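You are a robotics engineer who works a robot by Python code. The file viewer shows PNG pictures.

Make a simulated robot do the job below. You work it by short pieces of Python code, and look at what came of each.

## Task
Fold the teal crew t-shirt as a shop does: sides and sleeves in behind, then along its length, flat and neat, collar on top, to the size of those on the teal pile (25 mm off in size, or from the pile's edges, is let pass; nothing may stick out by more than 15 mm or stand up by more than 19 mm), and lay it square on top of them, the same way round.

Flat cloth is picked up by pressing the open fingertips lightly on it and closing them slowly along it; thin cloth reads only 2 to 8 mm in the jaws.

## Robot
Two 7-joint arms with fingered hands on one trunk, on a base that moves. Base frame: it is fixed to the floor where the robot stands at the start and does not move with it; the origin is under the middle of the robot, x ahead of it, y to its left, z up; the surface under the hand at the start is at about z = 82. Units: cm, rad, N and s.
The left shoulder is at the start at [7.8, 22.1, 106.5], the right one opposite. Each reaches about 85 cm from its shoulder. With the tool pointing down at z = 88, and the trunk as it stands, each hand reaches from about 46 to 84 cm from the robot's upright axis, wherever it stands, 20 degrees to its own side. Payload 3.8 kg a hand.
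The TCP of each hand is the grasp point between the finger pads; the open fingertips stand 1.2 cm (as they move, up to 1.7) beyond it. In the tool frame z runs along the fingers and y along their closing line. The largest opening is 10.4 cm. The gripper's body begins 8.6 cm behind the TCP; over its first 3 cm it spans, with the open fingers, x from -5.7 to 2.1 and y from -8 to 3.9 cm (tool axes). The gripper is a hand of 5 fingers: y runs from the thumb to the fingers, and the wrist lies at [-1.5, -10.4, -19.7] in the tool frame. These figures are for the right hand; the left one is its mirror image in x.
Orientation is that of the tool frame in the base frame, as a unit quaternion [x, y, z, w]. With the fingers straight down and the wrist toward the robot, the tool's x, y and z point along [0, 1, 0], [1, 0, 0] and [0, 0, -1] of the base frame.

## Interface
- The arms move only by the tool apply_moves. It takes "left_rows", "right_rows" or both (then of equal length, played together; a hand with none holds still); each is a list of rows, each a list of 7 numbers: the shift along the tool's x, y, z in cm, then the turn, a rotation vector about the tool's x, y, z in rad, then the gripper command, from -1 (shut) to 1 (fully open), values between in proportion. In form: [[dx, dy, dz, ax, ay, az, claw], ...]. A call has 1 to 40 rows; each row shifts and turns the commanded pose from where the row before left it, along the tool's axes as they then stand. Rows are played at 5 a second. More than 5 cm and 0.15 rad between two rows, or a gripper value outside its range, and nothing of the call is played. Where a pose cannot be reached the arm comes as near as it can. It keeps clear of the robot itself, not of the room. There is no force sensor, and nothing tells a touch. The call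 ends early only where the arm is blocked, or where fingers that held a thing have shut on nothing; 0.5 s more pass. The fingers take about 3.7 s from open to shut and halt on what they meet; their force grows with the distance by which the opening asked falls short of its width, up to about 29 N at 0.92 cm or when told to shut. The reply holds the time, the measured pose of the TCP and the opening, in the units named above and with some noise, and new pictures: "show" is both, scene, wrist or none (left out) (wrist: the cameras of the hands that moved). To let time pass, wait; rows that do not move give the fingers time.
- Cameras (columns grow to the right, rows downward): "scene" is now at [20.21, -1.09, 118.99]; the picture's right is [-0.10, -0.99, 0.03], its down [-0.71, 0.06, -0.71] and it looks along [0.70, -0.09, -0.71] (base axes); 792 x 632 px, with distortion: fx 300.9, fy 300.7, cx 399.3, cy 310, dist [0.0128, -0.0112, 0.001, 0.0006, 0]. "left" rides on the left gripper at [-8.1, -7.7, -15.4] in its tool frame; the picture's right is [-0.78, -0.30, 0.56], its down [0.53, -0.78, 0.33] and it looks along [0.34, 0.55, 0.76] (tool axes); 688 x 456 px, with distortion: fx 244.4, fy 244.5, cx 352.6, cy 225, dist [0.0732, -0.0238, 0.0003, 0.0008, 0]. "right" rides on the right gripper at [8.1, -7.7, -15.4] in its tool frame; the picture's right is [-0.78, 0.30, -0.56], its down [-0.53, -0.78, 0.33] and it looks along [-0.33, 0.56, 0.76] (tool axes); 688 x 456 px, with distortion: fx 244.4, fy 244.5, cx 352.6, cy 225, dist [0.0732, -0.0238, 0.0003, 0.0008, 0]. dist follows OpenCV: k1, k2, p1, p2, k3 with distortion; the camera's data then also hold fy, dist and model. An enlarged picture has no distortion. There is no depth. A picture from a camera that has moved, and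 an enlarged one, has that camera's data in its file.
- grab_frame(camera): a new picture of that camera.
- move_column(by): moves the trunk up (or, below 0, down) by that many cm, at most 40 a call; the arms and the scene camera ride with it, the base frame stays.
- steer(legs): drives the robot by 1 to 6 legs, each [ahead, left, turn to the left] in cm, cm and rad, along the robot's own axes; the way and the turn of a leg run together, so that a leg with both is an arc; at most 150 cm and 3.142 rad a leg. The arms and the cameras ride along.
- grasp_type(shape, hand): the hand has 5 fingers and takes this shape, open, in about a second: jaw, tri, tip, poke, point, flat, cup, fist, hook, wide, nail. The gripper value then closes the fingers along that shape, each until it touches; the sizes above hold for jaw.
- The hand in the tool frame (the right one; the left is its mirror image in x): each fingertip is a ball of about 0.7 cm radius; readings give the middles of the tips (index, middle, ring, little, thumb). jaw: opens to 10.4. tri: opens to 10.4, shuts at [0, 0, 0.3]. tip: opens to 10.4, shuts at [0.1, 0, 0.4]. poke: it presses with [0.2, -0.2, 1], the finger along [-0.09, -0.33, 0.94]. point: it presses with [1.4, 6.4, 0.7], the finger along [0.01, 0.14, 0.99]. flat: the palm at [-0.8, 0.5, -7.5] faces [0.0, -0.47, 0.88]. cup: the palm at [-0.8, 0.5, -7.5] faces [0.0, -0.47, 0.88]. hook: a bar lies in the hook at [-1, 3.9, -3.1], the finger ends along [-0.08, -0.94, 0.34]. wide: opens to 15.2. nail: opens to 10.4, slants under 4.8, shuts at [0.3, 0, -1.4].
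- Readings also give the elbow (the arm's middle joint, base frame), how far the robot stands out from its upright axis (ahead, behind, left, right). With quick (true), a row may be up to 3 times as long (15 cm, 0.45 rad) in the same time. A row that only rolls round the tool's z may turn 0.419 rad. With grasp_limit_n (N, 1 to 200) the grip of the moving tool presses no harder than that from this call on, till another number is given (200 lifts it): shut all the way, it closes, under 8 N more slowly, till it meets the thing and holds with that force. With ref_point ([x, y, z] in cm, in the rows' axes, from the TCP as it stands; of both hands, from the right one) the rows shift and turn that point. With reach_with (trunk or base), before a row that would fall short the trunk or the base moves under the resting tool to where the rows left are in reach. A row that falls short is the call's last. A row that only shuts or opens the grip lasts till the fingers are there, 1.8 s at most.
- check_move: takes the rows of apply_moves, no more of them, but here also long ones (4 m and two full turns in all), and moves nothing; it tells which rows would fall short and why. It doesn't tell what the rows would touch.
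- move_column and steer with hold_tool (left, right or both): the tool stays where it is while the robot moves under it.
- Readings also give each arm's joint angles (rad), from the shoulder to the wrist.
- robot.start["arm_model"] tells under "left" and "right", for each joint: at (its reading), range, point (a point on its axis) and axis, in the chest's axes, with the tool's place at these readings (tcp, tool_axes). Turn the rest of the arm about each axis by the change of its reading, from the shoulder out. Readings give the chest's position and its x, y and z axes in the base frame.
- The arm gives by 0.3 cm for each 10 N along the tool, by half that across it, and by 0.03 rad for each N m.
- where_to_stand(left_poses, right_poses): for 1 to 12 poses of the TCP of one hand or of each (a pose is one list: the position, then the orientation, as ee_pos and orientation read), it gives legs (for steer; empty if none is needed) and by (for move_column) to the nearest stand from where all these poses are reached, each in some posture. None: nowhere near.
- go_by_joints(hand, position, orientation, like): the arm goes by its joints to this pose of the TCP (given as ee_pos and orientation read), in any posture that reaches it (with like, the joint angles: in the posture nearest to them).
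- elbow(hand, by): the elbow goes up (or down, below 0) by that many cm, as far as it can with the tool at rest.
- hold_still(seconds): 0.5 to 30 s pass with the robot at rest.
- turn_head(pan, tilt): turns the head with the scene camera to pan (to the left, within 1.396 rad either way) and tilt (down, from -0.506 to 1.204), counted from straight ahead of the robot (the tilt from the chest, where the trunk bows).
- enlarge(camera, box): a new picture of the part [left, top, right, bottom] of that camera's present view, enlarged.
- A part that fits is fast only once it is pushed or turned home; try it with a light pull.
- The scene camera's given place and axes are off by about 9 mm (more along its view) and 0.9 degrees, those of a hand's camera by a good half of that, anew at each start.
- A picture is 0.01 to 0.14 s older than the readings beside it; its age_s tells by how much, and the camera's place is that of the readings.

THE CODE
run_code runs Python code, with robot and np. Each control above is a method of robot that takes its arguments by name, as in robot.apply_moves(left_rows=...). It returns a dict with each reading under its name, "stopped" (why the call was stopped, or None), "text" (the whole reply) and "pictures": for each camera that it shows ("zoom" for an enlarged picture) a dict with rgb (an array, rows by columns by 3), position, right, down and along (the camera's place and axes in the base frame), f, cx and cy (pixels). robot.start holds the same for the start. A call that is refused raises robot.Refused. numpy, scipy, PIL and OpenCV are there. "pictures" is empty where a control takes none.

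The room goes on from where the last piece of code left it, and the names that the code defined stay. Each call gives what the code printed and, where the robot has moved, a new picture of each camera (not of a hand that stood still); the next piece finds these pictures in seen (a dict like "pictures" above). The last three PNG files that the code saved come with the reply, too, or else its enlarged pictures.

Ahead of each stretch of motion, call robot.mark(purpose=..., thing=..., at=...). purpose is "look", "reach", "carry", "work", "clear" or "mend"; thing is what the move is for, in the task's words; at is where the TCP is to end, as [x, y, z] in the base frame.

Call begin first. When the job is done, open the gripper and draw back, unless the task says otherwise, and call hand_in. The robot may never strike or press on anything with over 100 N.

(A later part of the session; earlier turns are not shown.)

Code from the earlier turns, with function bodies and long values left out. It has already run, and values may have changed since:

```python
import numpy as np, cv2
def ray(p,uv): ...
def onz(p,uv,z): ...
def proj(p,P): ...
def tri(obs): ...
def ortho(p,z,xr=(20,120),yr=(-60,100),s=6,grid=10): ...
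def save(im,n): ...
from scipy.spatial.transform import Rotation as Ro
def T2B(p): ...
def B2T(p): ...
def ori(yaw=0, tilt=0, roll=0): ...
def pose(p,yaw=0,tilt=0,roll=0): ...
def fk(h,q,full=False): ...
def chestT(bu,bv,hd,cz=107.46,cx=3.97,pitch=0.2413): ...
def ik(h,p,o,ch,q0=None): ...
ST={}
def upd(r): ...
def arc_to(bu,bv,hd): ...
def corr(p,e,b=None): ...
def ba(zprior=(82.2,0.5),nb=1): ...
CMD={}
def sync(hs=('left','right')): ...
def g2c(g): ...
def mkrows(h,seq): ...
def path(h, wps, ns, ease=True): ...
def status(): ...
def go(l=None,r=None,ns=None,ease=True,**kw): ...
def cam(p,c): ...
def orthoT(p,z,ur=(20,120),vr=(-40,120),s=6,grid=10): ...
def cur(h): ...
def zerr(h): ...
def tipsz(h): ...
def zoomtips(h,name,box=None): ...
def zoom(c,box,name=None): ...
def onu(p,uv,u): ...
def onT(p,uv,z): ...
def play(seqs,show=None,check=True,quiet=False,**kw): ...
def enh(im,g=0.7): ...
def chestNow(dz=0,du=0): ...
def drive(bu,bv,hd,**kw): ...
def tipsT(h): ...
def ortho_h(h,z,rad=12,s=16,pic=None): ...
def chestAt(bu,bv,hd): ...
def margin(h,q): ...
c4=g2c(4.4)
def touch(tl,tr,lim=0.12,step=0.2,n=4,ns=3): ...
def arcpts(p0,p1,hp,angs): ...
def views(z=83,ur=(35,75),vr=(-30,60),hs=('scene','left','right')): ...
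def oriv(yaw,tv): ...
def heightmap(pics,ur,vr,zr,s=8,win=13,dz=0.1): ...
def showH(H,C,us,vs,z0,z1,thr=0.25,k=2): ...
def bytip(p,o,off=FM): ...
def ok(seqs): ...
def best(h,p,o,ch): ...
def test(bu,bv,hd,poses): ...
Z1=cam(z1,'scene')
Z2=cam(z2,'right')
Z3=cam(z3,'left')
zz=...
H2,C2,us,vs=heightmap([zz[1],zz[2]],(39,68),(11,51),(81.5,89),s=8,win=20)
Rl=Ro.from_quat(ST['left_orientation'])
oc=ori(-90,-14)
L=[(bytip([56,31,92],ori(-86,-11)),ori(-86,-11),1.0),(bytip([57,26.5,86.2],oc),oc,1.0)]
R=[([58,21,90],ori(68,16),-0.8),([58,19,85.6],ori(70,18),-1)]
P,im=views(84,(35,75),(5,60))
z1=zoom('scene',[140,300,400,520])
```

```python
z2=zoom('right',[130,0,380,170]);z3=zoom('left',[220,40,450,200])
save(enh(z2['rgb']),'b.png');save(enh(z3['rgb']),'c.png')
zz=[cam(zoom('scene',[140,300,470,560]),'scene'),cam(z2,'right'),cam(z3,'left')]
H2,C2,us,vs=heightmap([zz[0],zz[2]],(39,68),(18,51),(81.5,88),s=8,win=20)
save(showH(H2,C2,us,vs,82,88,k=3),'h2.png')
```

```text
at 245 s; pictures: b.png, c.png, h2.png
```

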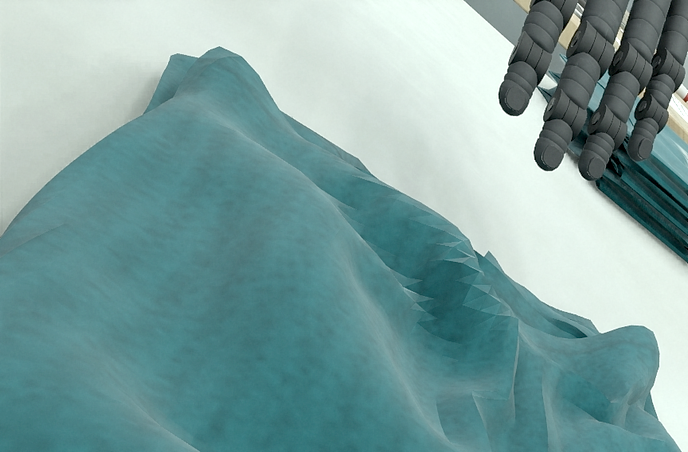

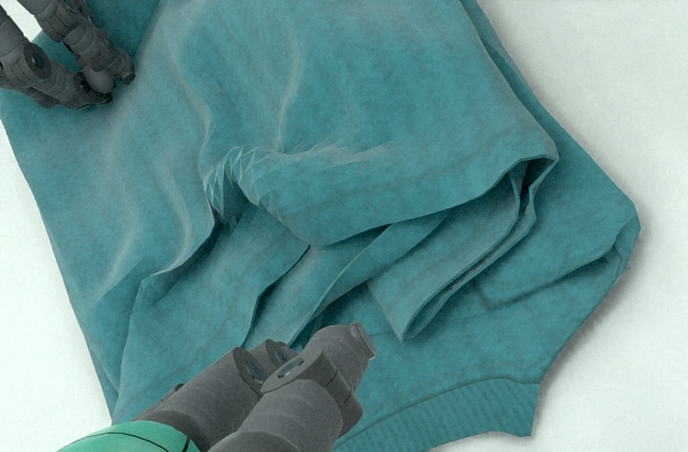

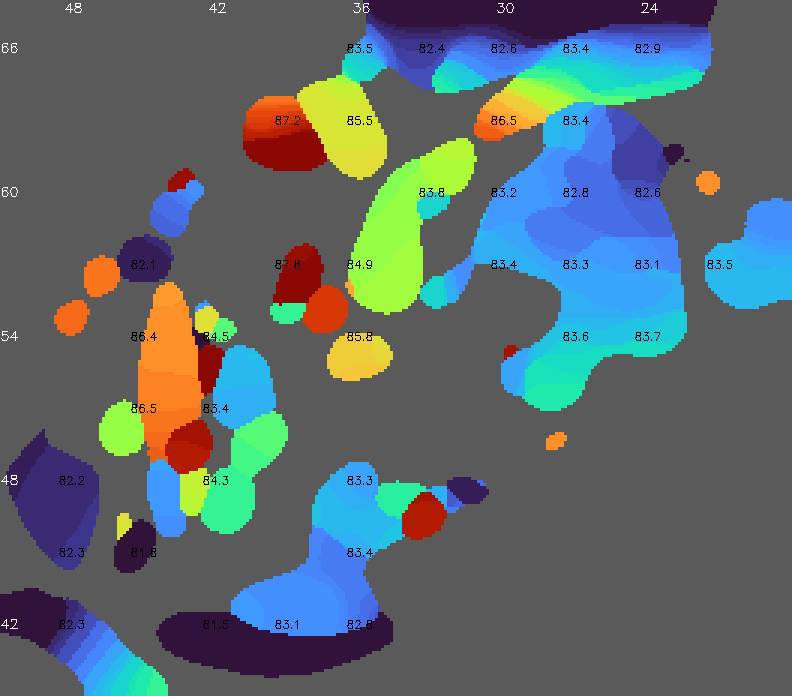

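```python
oc2=ori(-90,-22)
go(l=[(bytip([56.5,40,88],oc2),oc2,1.0),(bytip([56.6,37.4,86],oc2),oc2,1.0),(bytip([56.6,37.2,84.05],oc2),oc2,1.0)],ns=[3,2,3])
print(tipsT('left').round(2))
go(l=[(bytip([56.4,41,84.0],oc2),oc2,1.0),(bytip([56.2,43.8,83.95],oc2),oc2,1.0),(bytip([54,44,88.5],oc2),oc2,1.0)],ns=[5,3,3],ease=False)
P,im=views(84,(35,75),(5,60))
save(im,'v.png')
z1=zoom('scene',[140,300,400,520]);save(enh(z1['rgb']),'a.png')
z3=zoom('left',[200,60,500,260]);save(enh(z3['rgb']),'c.png')
```

```text
left at [55.32 47.18 86.23] err [-0.17  0.02 -0.21] rot [-0.004 -0.002  0.005] gap 0.0 tipz [84.88 84.08 84.81 86.73 88.44]
right at [57.94 19.05 83.76] err [-0.06  0.05 -0.02] rot [-0.001 -0.003 -0.003] gap 0.0 tipz [83.6  83.56 83.69 84.96 84.27]
[[54.1  37.37 84.88]
 [56.47 36.59 84.08]
 [58.59 37.25 84.81]
 [60.72 38.79 86.73]
 [51.25 40.28 88.44]]
left at [52.64 53.97 90.68] err [-0.25  0.02 -0.21] rot [-0.004 -0.003  0.003] gap 0.0 tipz [89.33 88.54 89.26 91.19 92.88]
right at [57.96 19.04 83.75] err [-0.04  0.04 -0.03] rot [-0.001 -0.003 -0.003] gap 0.0 tipz [83.59 83.55 83.68 84.95 84.26]
at 249 s; pictures: scene, left, v.png, a.png, c.png
```

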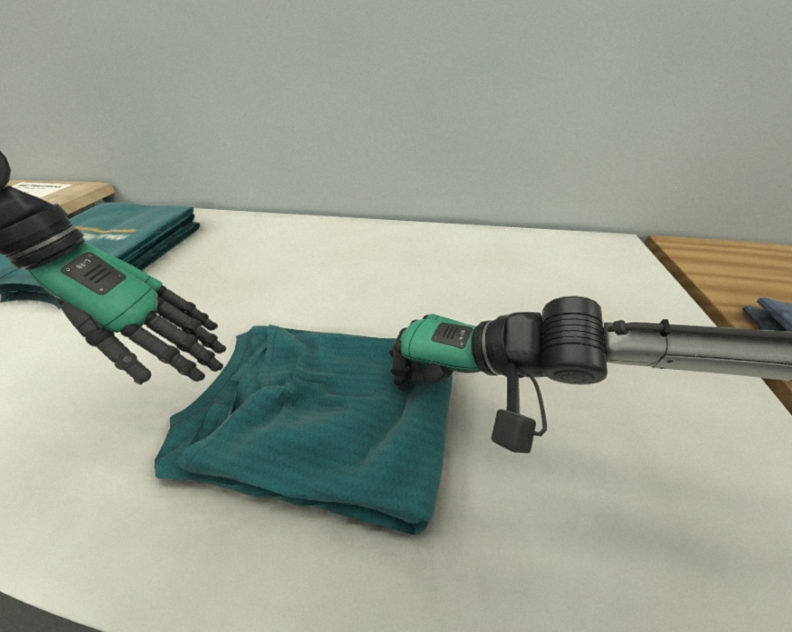

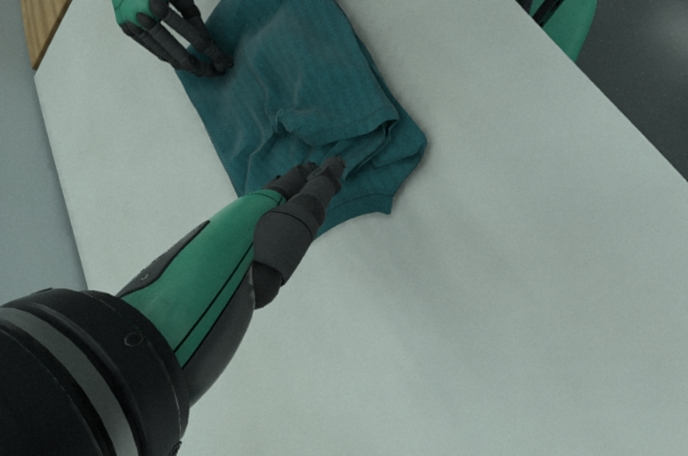

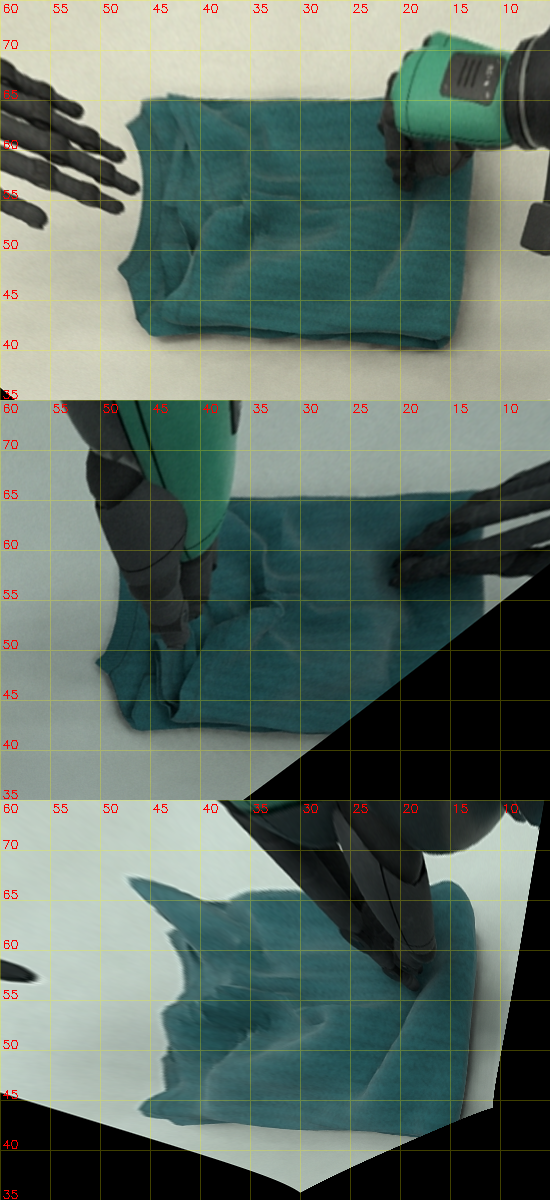

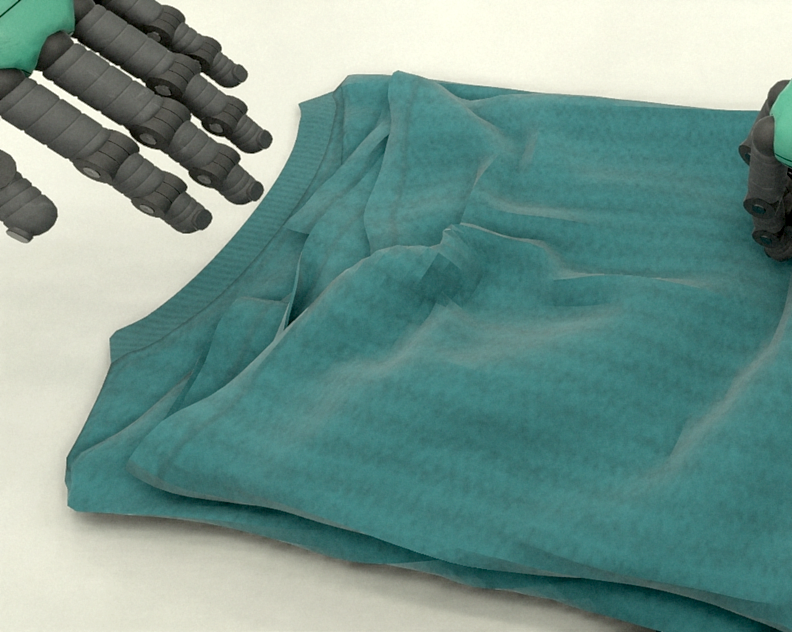

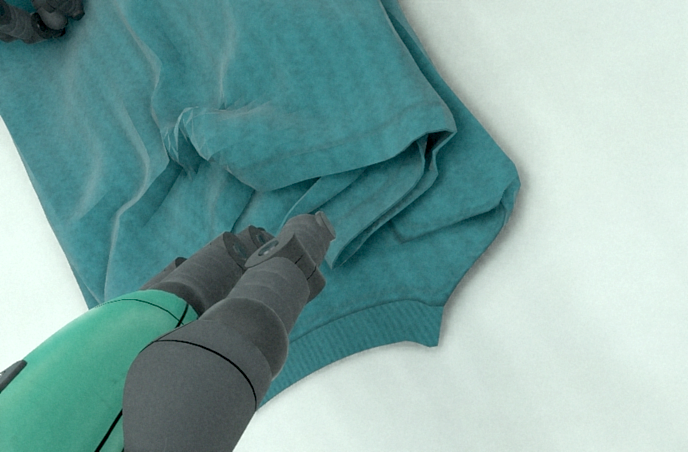

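```python
Z1=cam(z1,'scene');Z3=cam(z3,'left')
for nm,a,c in [('knot',(447,230),(186,109)),('knot2',(458,225),(170,128)),('hem pt',(372,256),(265,191)),('near corner',(128,467),(455,129)),('neck near',(112,333),(438,346))]:
    X,e=tri([(Z1,a),(Z3,c)]);print(nm,B2T(X).round(2),np.array(e))
z2=zoom('right',[130,0,380,170]);save(enh(z2['rgb']),'b.png')
z4=zoom('scene',[240,350,340,430]);save(enh(z4['rgb']),'a.png')
z5=zoom('left',[250,85,350,165]);save(enh(z5['rgb']),'c.png')
```

```text
knot [53.11 34.14 86.68] [0.51 0.51]
knot2 [54.16 34.04 86.22] [0.14 0.14]
hem pt [52.79 38.6  83.91] [0.69 0.69]
near corner [43.   43.26 84.53] [0.05 0.05]
neck near [49.13 50.16 81.87] [0.03 0.03]
at 249 s; pictures: b.png, a.png, c.png
```

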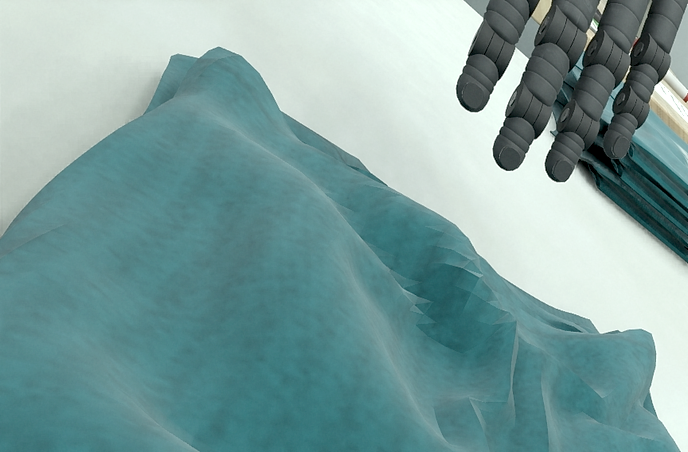

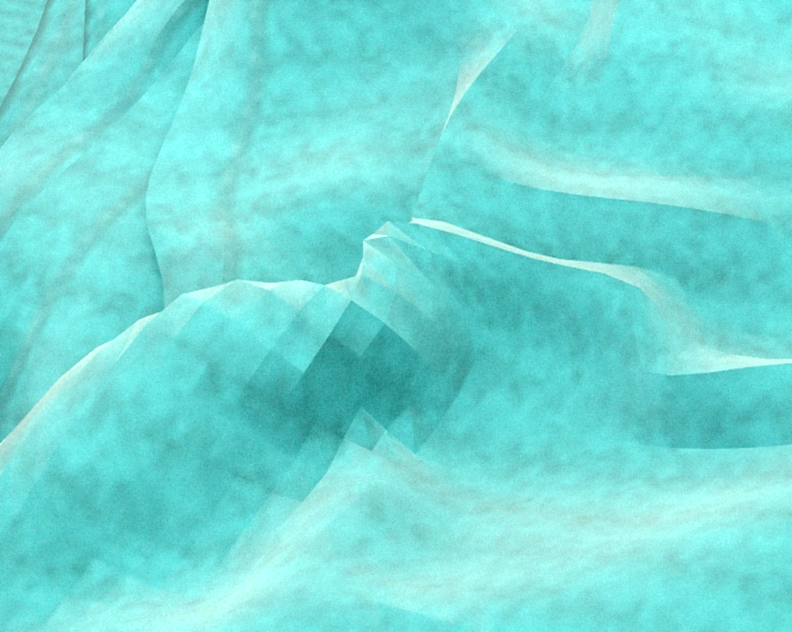

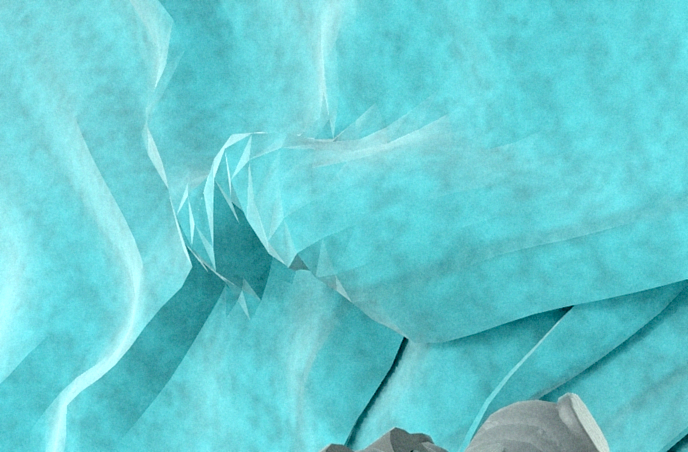

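```python
robot.mark(purpose="work", thing="tuck in the hem of the teal t-shirt", at=list(map(float,T2B(bytip([44,37.5,85],ori(-10,-25))))))
oc3=ori(-10,-25)
print(test(12.5,13.1,8.65,[('left',bytip([u,36.5,84.5],oc3),oc3) for u in (57,44)]))
L=[(bytip([57,39,89],ori(-35,-24)),ori(-35,-24),1.0),(bytip([57,36.3,86.2],oc3),oc3,1.0),(bytip([56.3,36.3,84.5],oc3),oc3,1.0)]
go(l=L,ns=[8,4,3])
go(l=[(bytip([51,36.6,84.45],oc3),oc3,1.0),(bytip([45,37.5,84.4],oc3),oc3,1.0),(bytip([43.5,39,89],oc3),oc3,1.0)],ns=[6,6,3],ease=False)
P,im=views(84,(35,75),(5,60))
save(im,'v.png')
z1=zoom('scene',[140,300,400,520]);save(enh(z1['rgb']),'a.png')
```

```text
[0.17, -6.4]
left at [46.24 36.85 87.23] err [-0.2  -0.06 -0.18] rot [-0.002 -0.003  0.001] gap 0.0 tipz [85.36 84.53 85.27 87.27 89.08]
right at [57.96 19.04 83.76] err [-0.04  0.04 -0.02] rot [-0.001 -0.003 -0.003] gap 0.0 tipz [83.6  83.56 83.69 84.96 84.35]
CHECK: left hand would fall short: row 5, 6, 7, 8, 9, 10, 11, 12, 13 (row 5: joint 4 at its end (1 is at the shoulder); short by 0.5 cm and 0.0 rad; the last pose is in reach with the trunk moved by -15.0 cm; with reach_with the robot looks for a place from which the rows are in reach)
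left fingertips at the last pose, as now bent (base frame): [[53.6, 17.6, 89.9], [55.3, 19.1, 89.0], [56.1, 21.3, 89.8], [56.0, 23.9, 91.8], [49.8, 16.7, 93.6]]
Traceback (most recent call last):
  File "code102", line 6, in <module>
    go(l=[(bytip([51,36.6,84.45],oc3),oc3,1.0),(bytip([45,37.5,84.4],oc3),oc3,1.0),(bytip([43.5,39,89],oc3),oc3,1.0)],ns=[6,6,3],ease=False)
    ~~^^^^^^^^^^^^^^^^^^^^^^^^^^^^^^^^^^^^^^^^^^^^^^^^^^^^^^^^^^^^^^^^^^^^^^^^^^^^^^^^^^^^^^^^^^^^^^^^^^^^^^^^^^^^^^^^^^^^^^^^^^^^^^^^^^^^^^
  File "code10", line 50, in go
    return play(s,**kw)
  File "code19", line 8, in play
    if not c['text'].startswith('every row is in reach'): print('CHECK:',c['text']);raise RuntimeError('check')
                                                                                    ^^^^^^^^^^^^^^^^^^^^^^^^^^^
RuntimeError: check
at 253 s; pictures: scene, left
```

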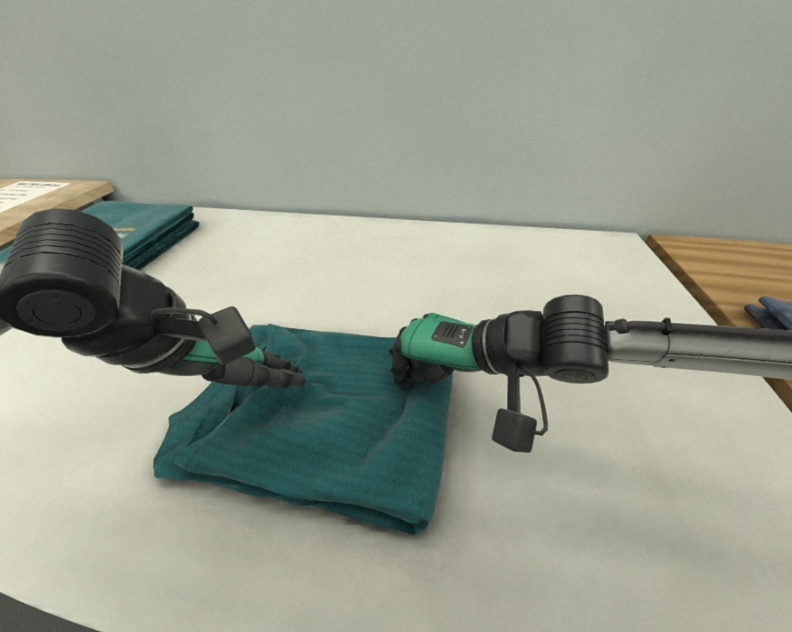

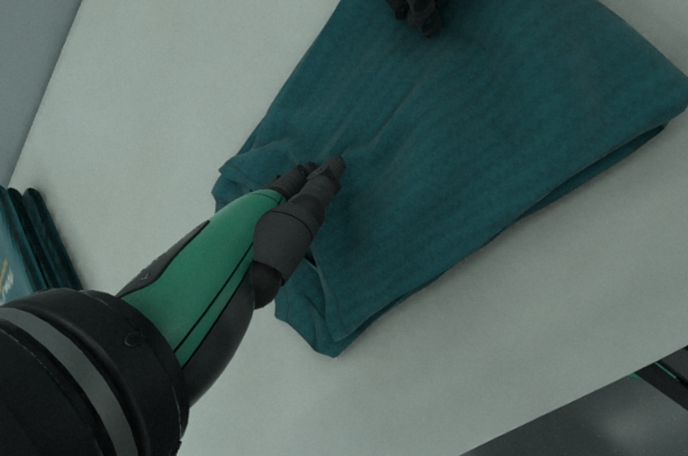

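```python
done=False
for (y1,t1,y2,t2) in [(-22,-30,-42,-35),(-26,-32,-50,-38),(-30,-34,-58,-40)]:
    o1=ori(y1,t1);o2=ori(y2,t2)
    L=[(bytip([51,36.6,84.45],o1),o1,1.0),(bytip([45,37.5,84.4],o2),o2,1.0),(bytip([44,40,89],o2),o2,1.0)]
    s={'left':path('left',L,[6,6,3],False)}
    c=robot.check_move(left_rows=mkrows('left',s['left']))
    print(y1,y2,c['text'][:150])
    if c['text'].startswith('every row is in reach'): done=True;break
if done:
    play(s)
    P,im=views(84,(35,75),(5,60))
    save(im,'v.png')
    z1=zoom('scene',[140,300,400,520]);save(enh(z1['rgb']),'a.png')
```

```text
-22 -42 left hand would fall short: row 12 (row 12: joint 4 at its end (1 is at the shoulder); short by 1.0 cm and 0.052 rad; another posture of the arm reach
-26 -50 every row is in reach
left fingertips at the last pose, as now bent (base frame): [[53.5, 19.5, 89.9], [55.8, 19.7, 88.9], [57.9, 20.7, 89.8], [59.6, 
left at [37.17 46.06 93.83] err [-0.25 -0.05 -0.22] rot [-0.005 -0.001  0.01 ] gap 0.0 tipz [89.92 88.8  89.71 91.97 94.08]
right at [57.94 19.06 83.76] err [-0.06  0.06 -0.02] rot [-0.001 -0.003 -0.003] gap 0.0 tipz [83.6  83.56 83.69 84.96 84.35]
at 256 s; pictures: scene, left, v.png, a.png
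```

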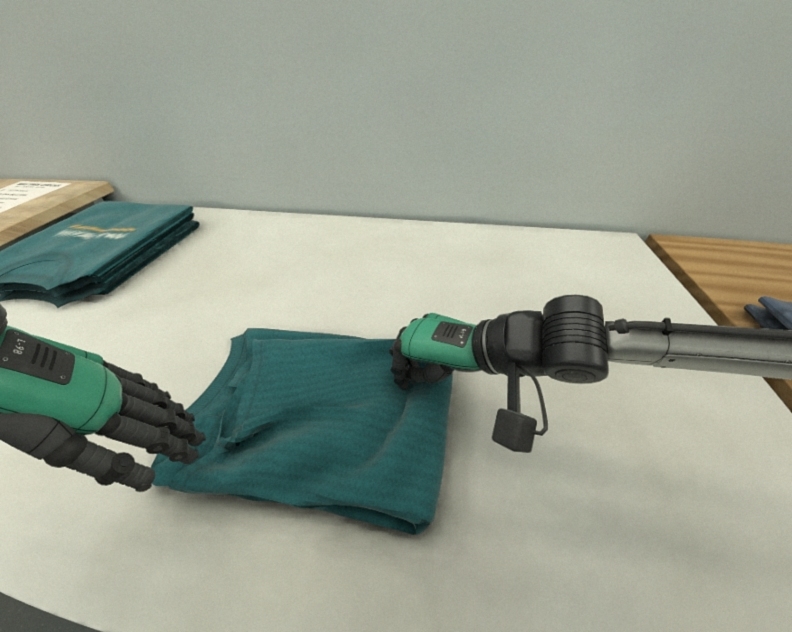

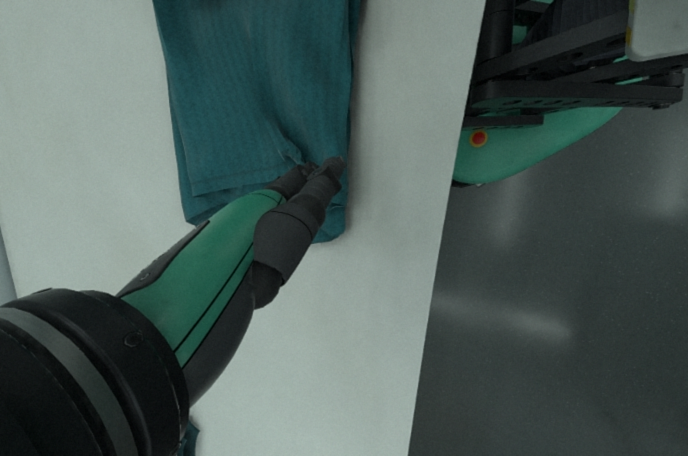

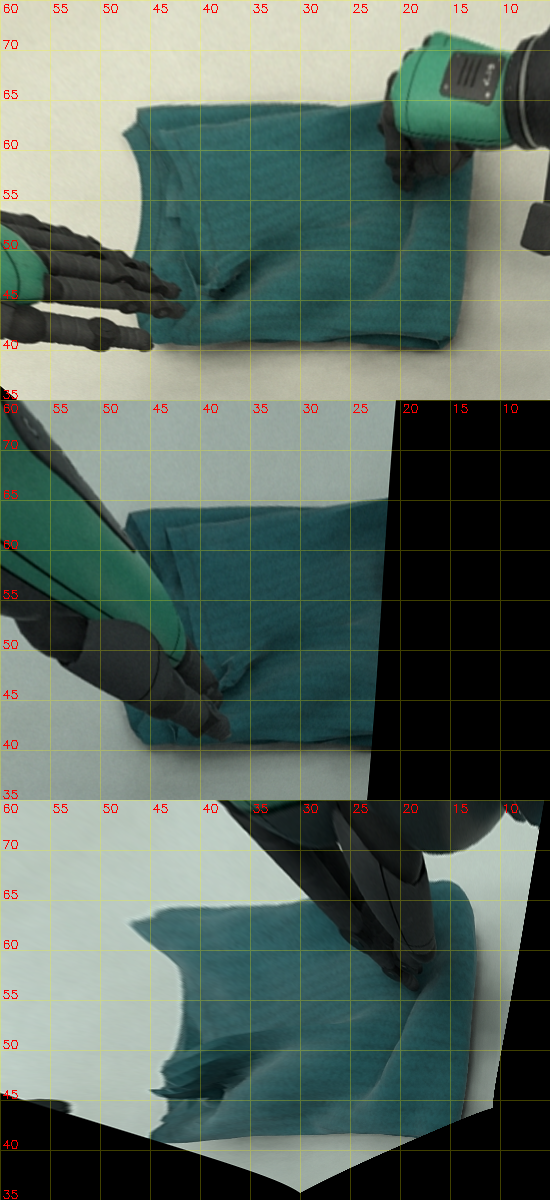

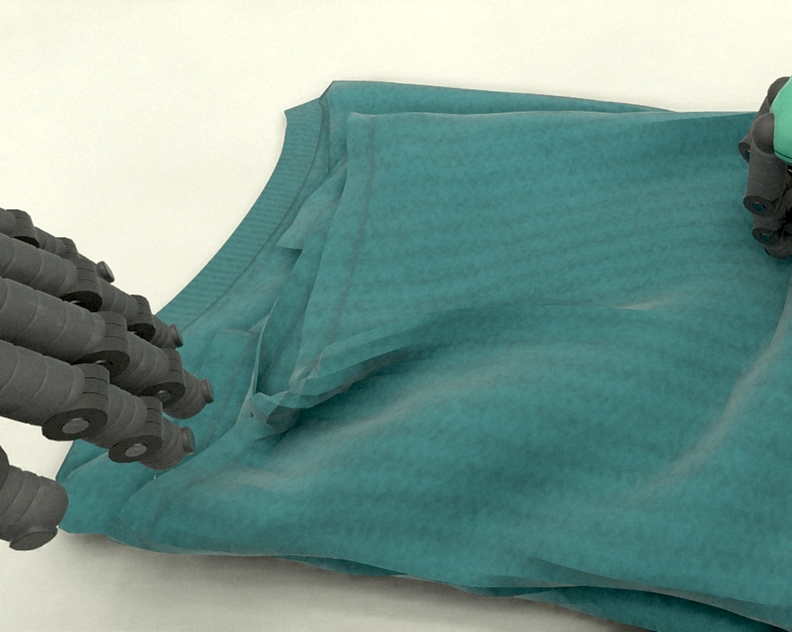

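```python
robot.mark(purpose="work", thing="hem of the teal t-shirt", at=list(map(float,T2B([63,40.5,84.2]))))
o4=ori(-68,-30);oR=ori(72,6)
L=[(bytip([43.2,41.3,87.5],ori(-60,-33)),ori(-60,-33),1.0),(bytip([42.6,41.5,85.0],o4),o4,1.0),(bytip([42.6,41.5,83.85],o4),o4,1.0)]
R=[([58,21,88],ori(70,16),-1),([58.6,38.5,88],ori(72,8),-1),([58.8,40.2,85.6],oR,-1)]
s={'left':path('left',L,[3,6,3]),'right':path('right',R,[3,6,3])}
play(s)
print(tipsT('left').round(2),tipsT('right').round(2))
P,im=views(84,(35,75),(5,60))
save(im,'v.png')
```

```text
left at [37.78 49.89 87.41] err [-0.22 -0.03 -0.2 ] rot [-0.     0.001  0.003] gap 0.0 tipz [84.76 83.89 84.56 86.68 88.62]
right at [58.7  40.26 85.53] err [-0.1   0.06 -0.07] rot [-0.    -0.008  0.004] gap 0.0 tipz [85.19 85.2  85.47 86.81 86.23]
[[40.24 40.56 84.76]
 [42.69 40.93 83.89]
 [44.4  42.18 84.56]
 [45.91 44.13 86.68]
 [36.67 41.74 88.62]] [[58.   40.42 85.19]
 [59.84 40.07 85.2 ]
 [61.29 39.42 85.47]
 [62.84 38.99 86.81]
 [59.27 41.29 86.23]]
at 259 s; pictures: scene, right, left, v.png
```

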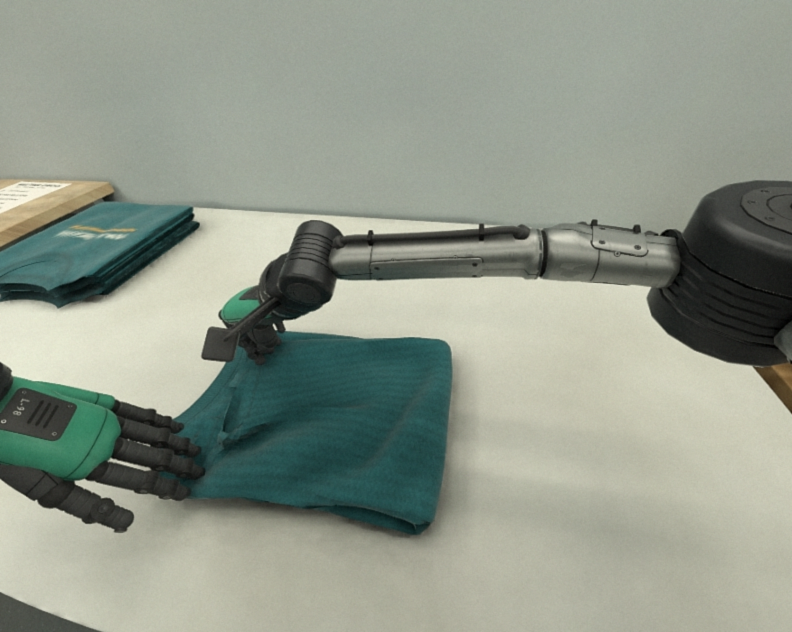

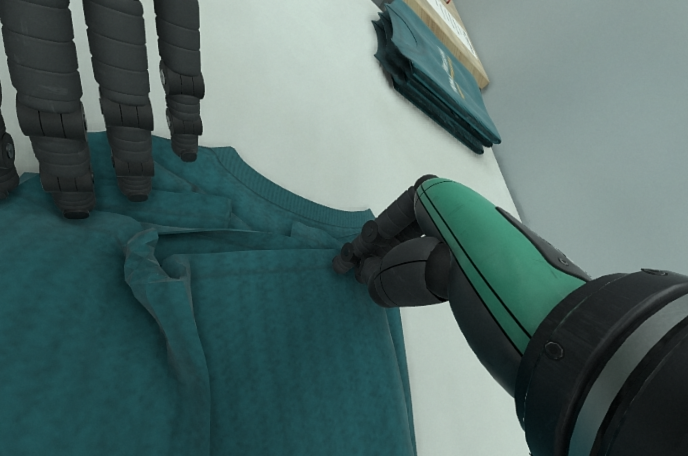

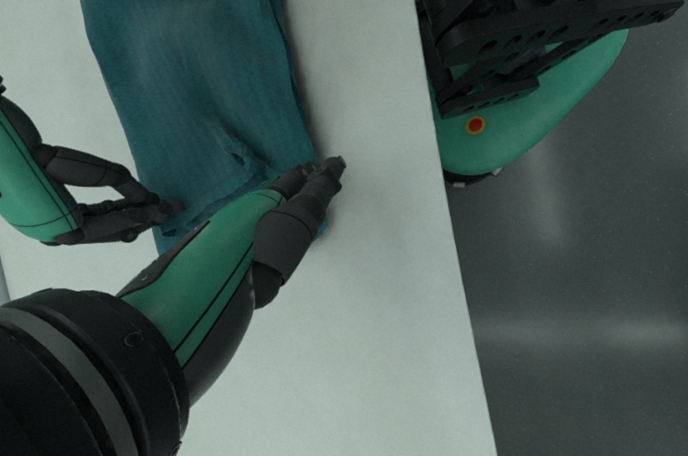

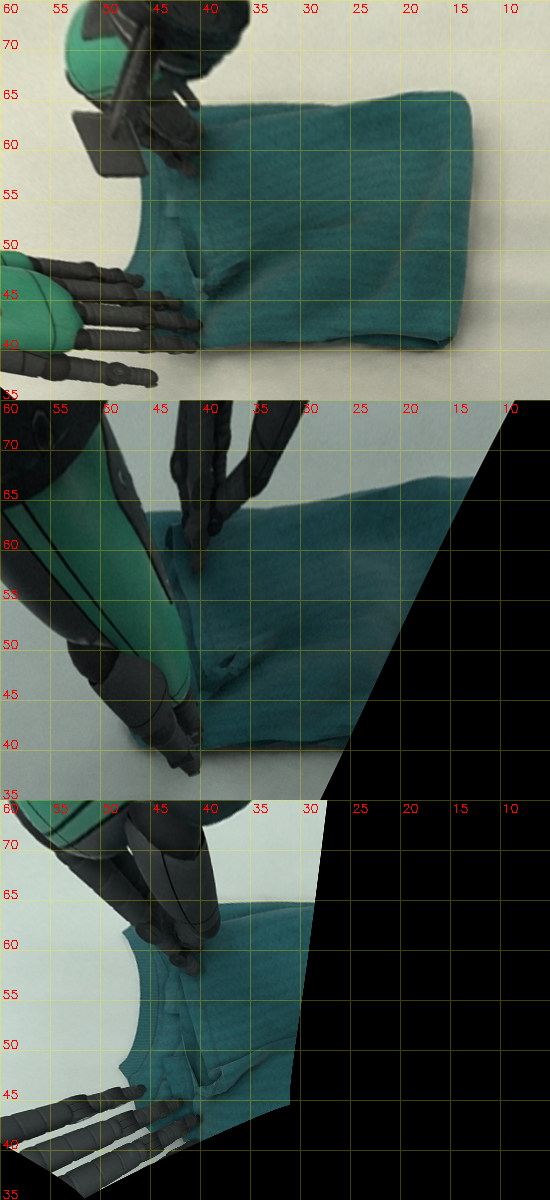

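```python
go(l=[(bytip([42.6,41.5,83.45],o4),o4,1.0)],r=[([58.8,40.2,84.25],oR,-1)],ns=[3])
print(tipsT('left').round(2),tipsT('right').round(2))
go(r=[([61.3,40.4,84.2],oR,-1)],ns=[5])
P,im=views(84,(35,75),(5,60))
save(im,'v.png')
z2=zoom('right',[60,130,420,400]);save(enh(z2['rgb']),'b.png')
```

```text
left at [37.8  49.84 87.04] err [-0.2  -0.07 -0.17] rot [-0.004  0.001  0.006] gap 0.0 tipz [84.43 83.56 84.23 86.34 88.28]
right at [58.66 40.26 84.21] err [-0.14  0.06 -0.04] rot [-0.    -0.008  0.004] gap 0.0 tipz [84.07 83.94 84.15 85.49 84.98]
[[40.28 40.51 84.43]
 [42.73 40.88 83.56]
 [44.44 42.14 84.23]
 [45.95 44.1  86.34]
 [36.71 41.7  88.28]] [[58.1  40.16 84.07]
 [60.03 40.22 83.94]
 [61.25 39.43 84.15]
 [62.8  38.99 85.49]
 [59.33 41.41 84.98]]
left at [37.79 49.86 87.06] err [-0.21 -0.06 -0.15] rot [-0.006  0.     0.006] gap 0.0 tipz [84.47 83.45 84.27 86.38 88.32]
right at [61.14 40.54 84.13] err [-0.16  0.14 -0.07] rot [-0.    -0.006  0.006] gap 0.0 tipz [83.99 83.86 84.15 85.4  84.89]
at 263 s; pictures: scene, right, left, v.png, b.png
```

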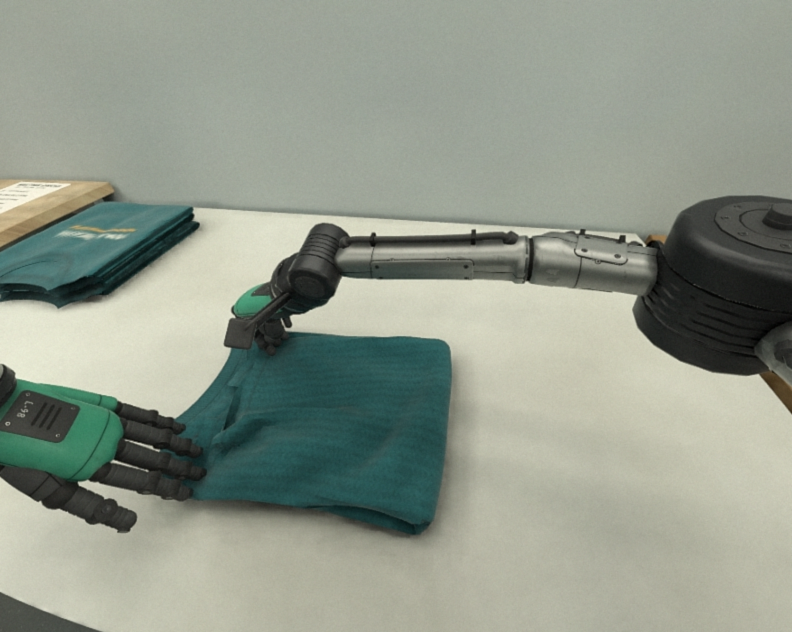

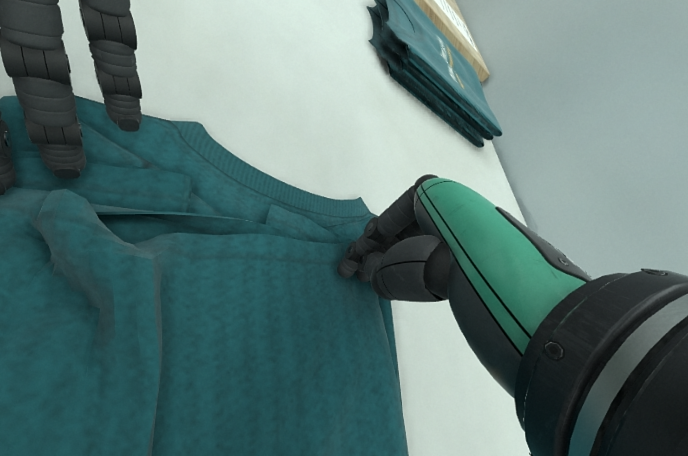

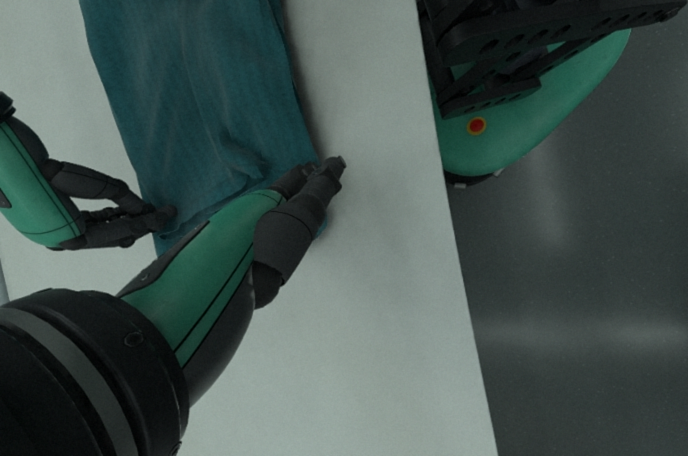

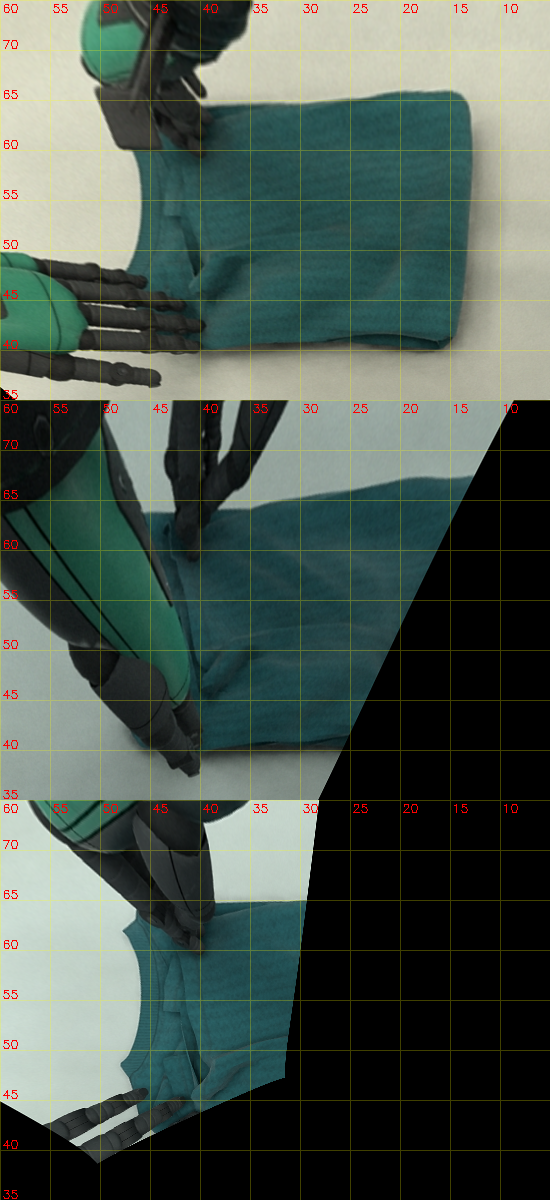

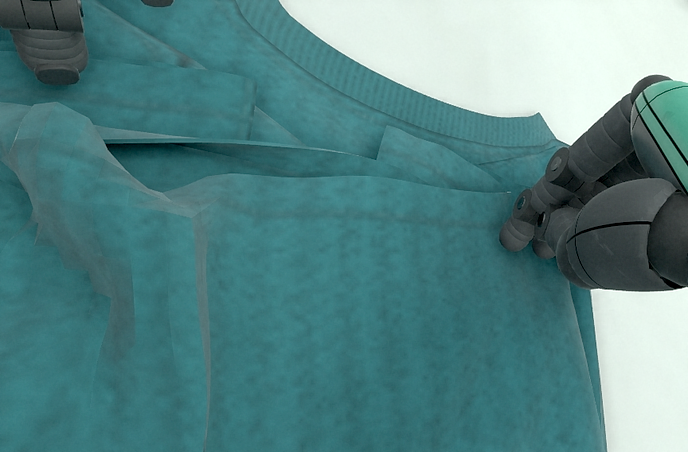

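```python
go(r=[([63.2,40.7,84.05],oR,-1)],ns=[4])
P,im=views(84,(35,75),(5,60))
save(im,'v.png')
z2=zoom('right',[20,130,420,400]);save(enh(z2['rgb']),'b.png')
z1=zoom('scene',[140,300,400,520]);save(enh(z1['rgb']),'a.png')
```

```text
left at [37.78 49.85 87.05] err [-0.22 -0.07 -0.16] rot [-0.004  0.001  0.006] gap 0.0 tipz [84.44 83.45 84.24 86.35 88.29]
right at [63.07 40.79 84.09] err [-0.13  0.09  0.04] rot [-0.    -0.006  0.006] gap 0.0 tipz [83.95 83.82 84.11 85.36 84.85]
at 267 s; pictures: scene, right, v.png, b.png, a.png
```

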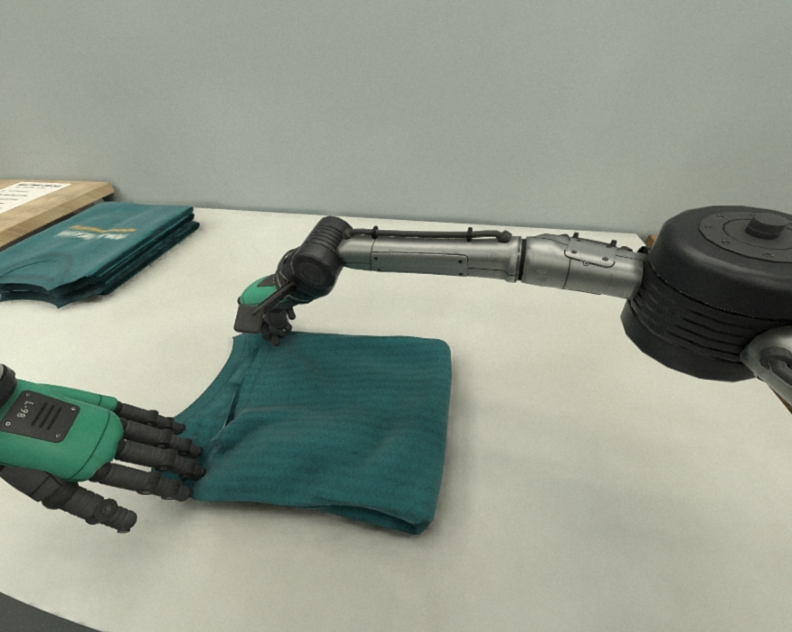

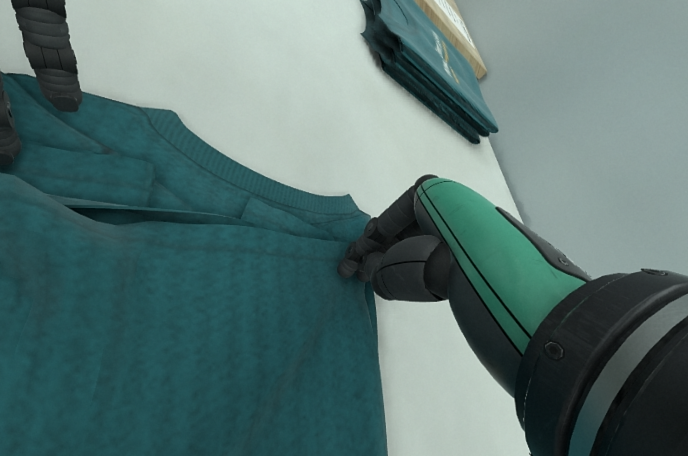

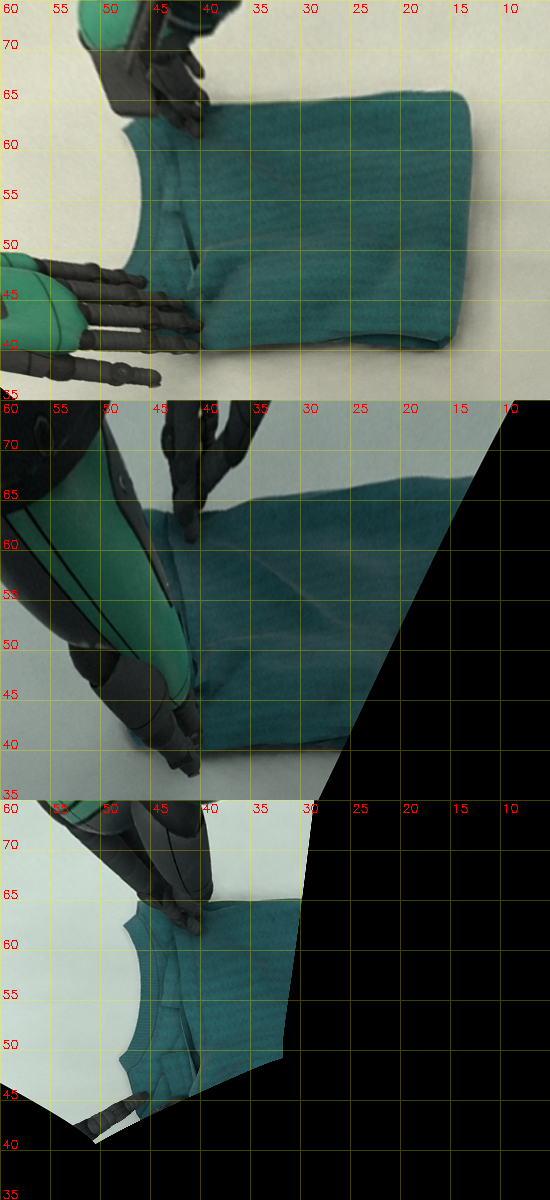

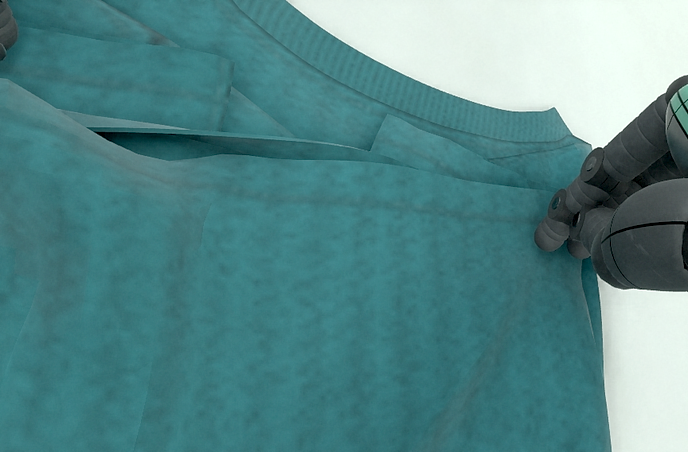

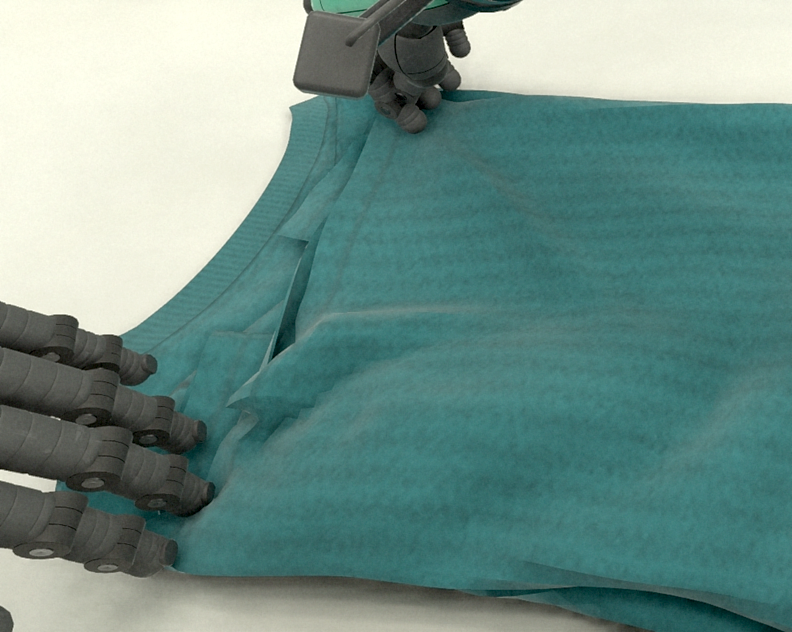

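```python
go(r=[([64.0,40.8,84.05],oR,-1)],ns=[2],check=False,quiet=True)
robot.mark(purpose="clear", thing="hem of the teal t-shirt", at=list(map(float,T2B([62,28,96]))))
L=[(bytip([42.6,41.5,87],o4),o4,1.0),([44,50,98],ori(-45,-5),1.0)]
R=[([64.2,40.8,87.5],oR,-0.9),([60,22,98],ori(65,15),c4)]
go(l=L,r=R,ns=[4,8])
P,im=views(84,(35,75),(5,60))
save(im,'v.png')
z1=zoom('scene',[140,300,470,560]);save(enh(z1['rgb']),'a.png')
print(ST['stands out'],ST['trunk travel left (down, up)'],ST['chest position'],ST['robot x, y, heading'])
```

```text
left at [43.78 49.98 97.76] err [-0.22 -0.02 -0.24] rot [-0.002 -0.     0.005] gap 0.0 tipz [ 99.42  98.84  99.27 100.67 101.88]
right at [59.82 22.09 97.96] err [-0.18  0.09 -0.04] rot [-0.005 -0.005  0.   ] gap 4.37 tipz [98.32 98.29 98.7  99.98 96.93]
[54.0, 32.0, 58.0, 48.0] [-15.3, 30.4] [20.14, 6.12, 107.48] [16.52, 7.39, -0.24]
at 272 s; pictures: scene, right, left, v.png, a.png
```

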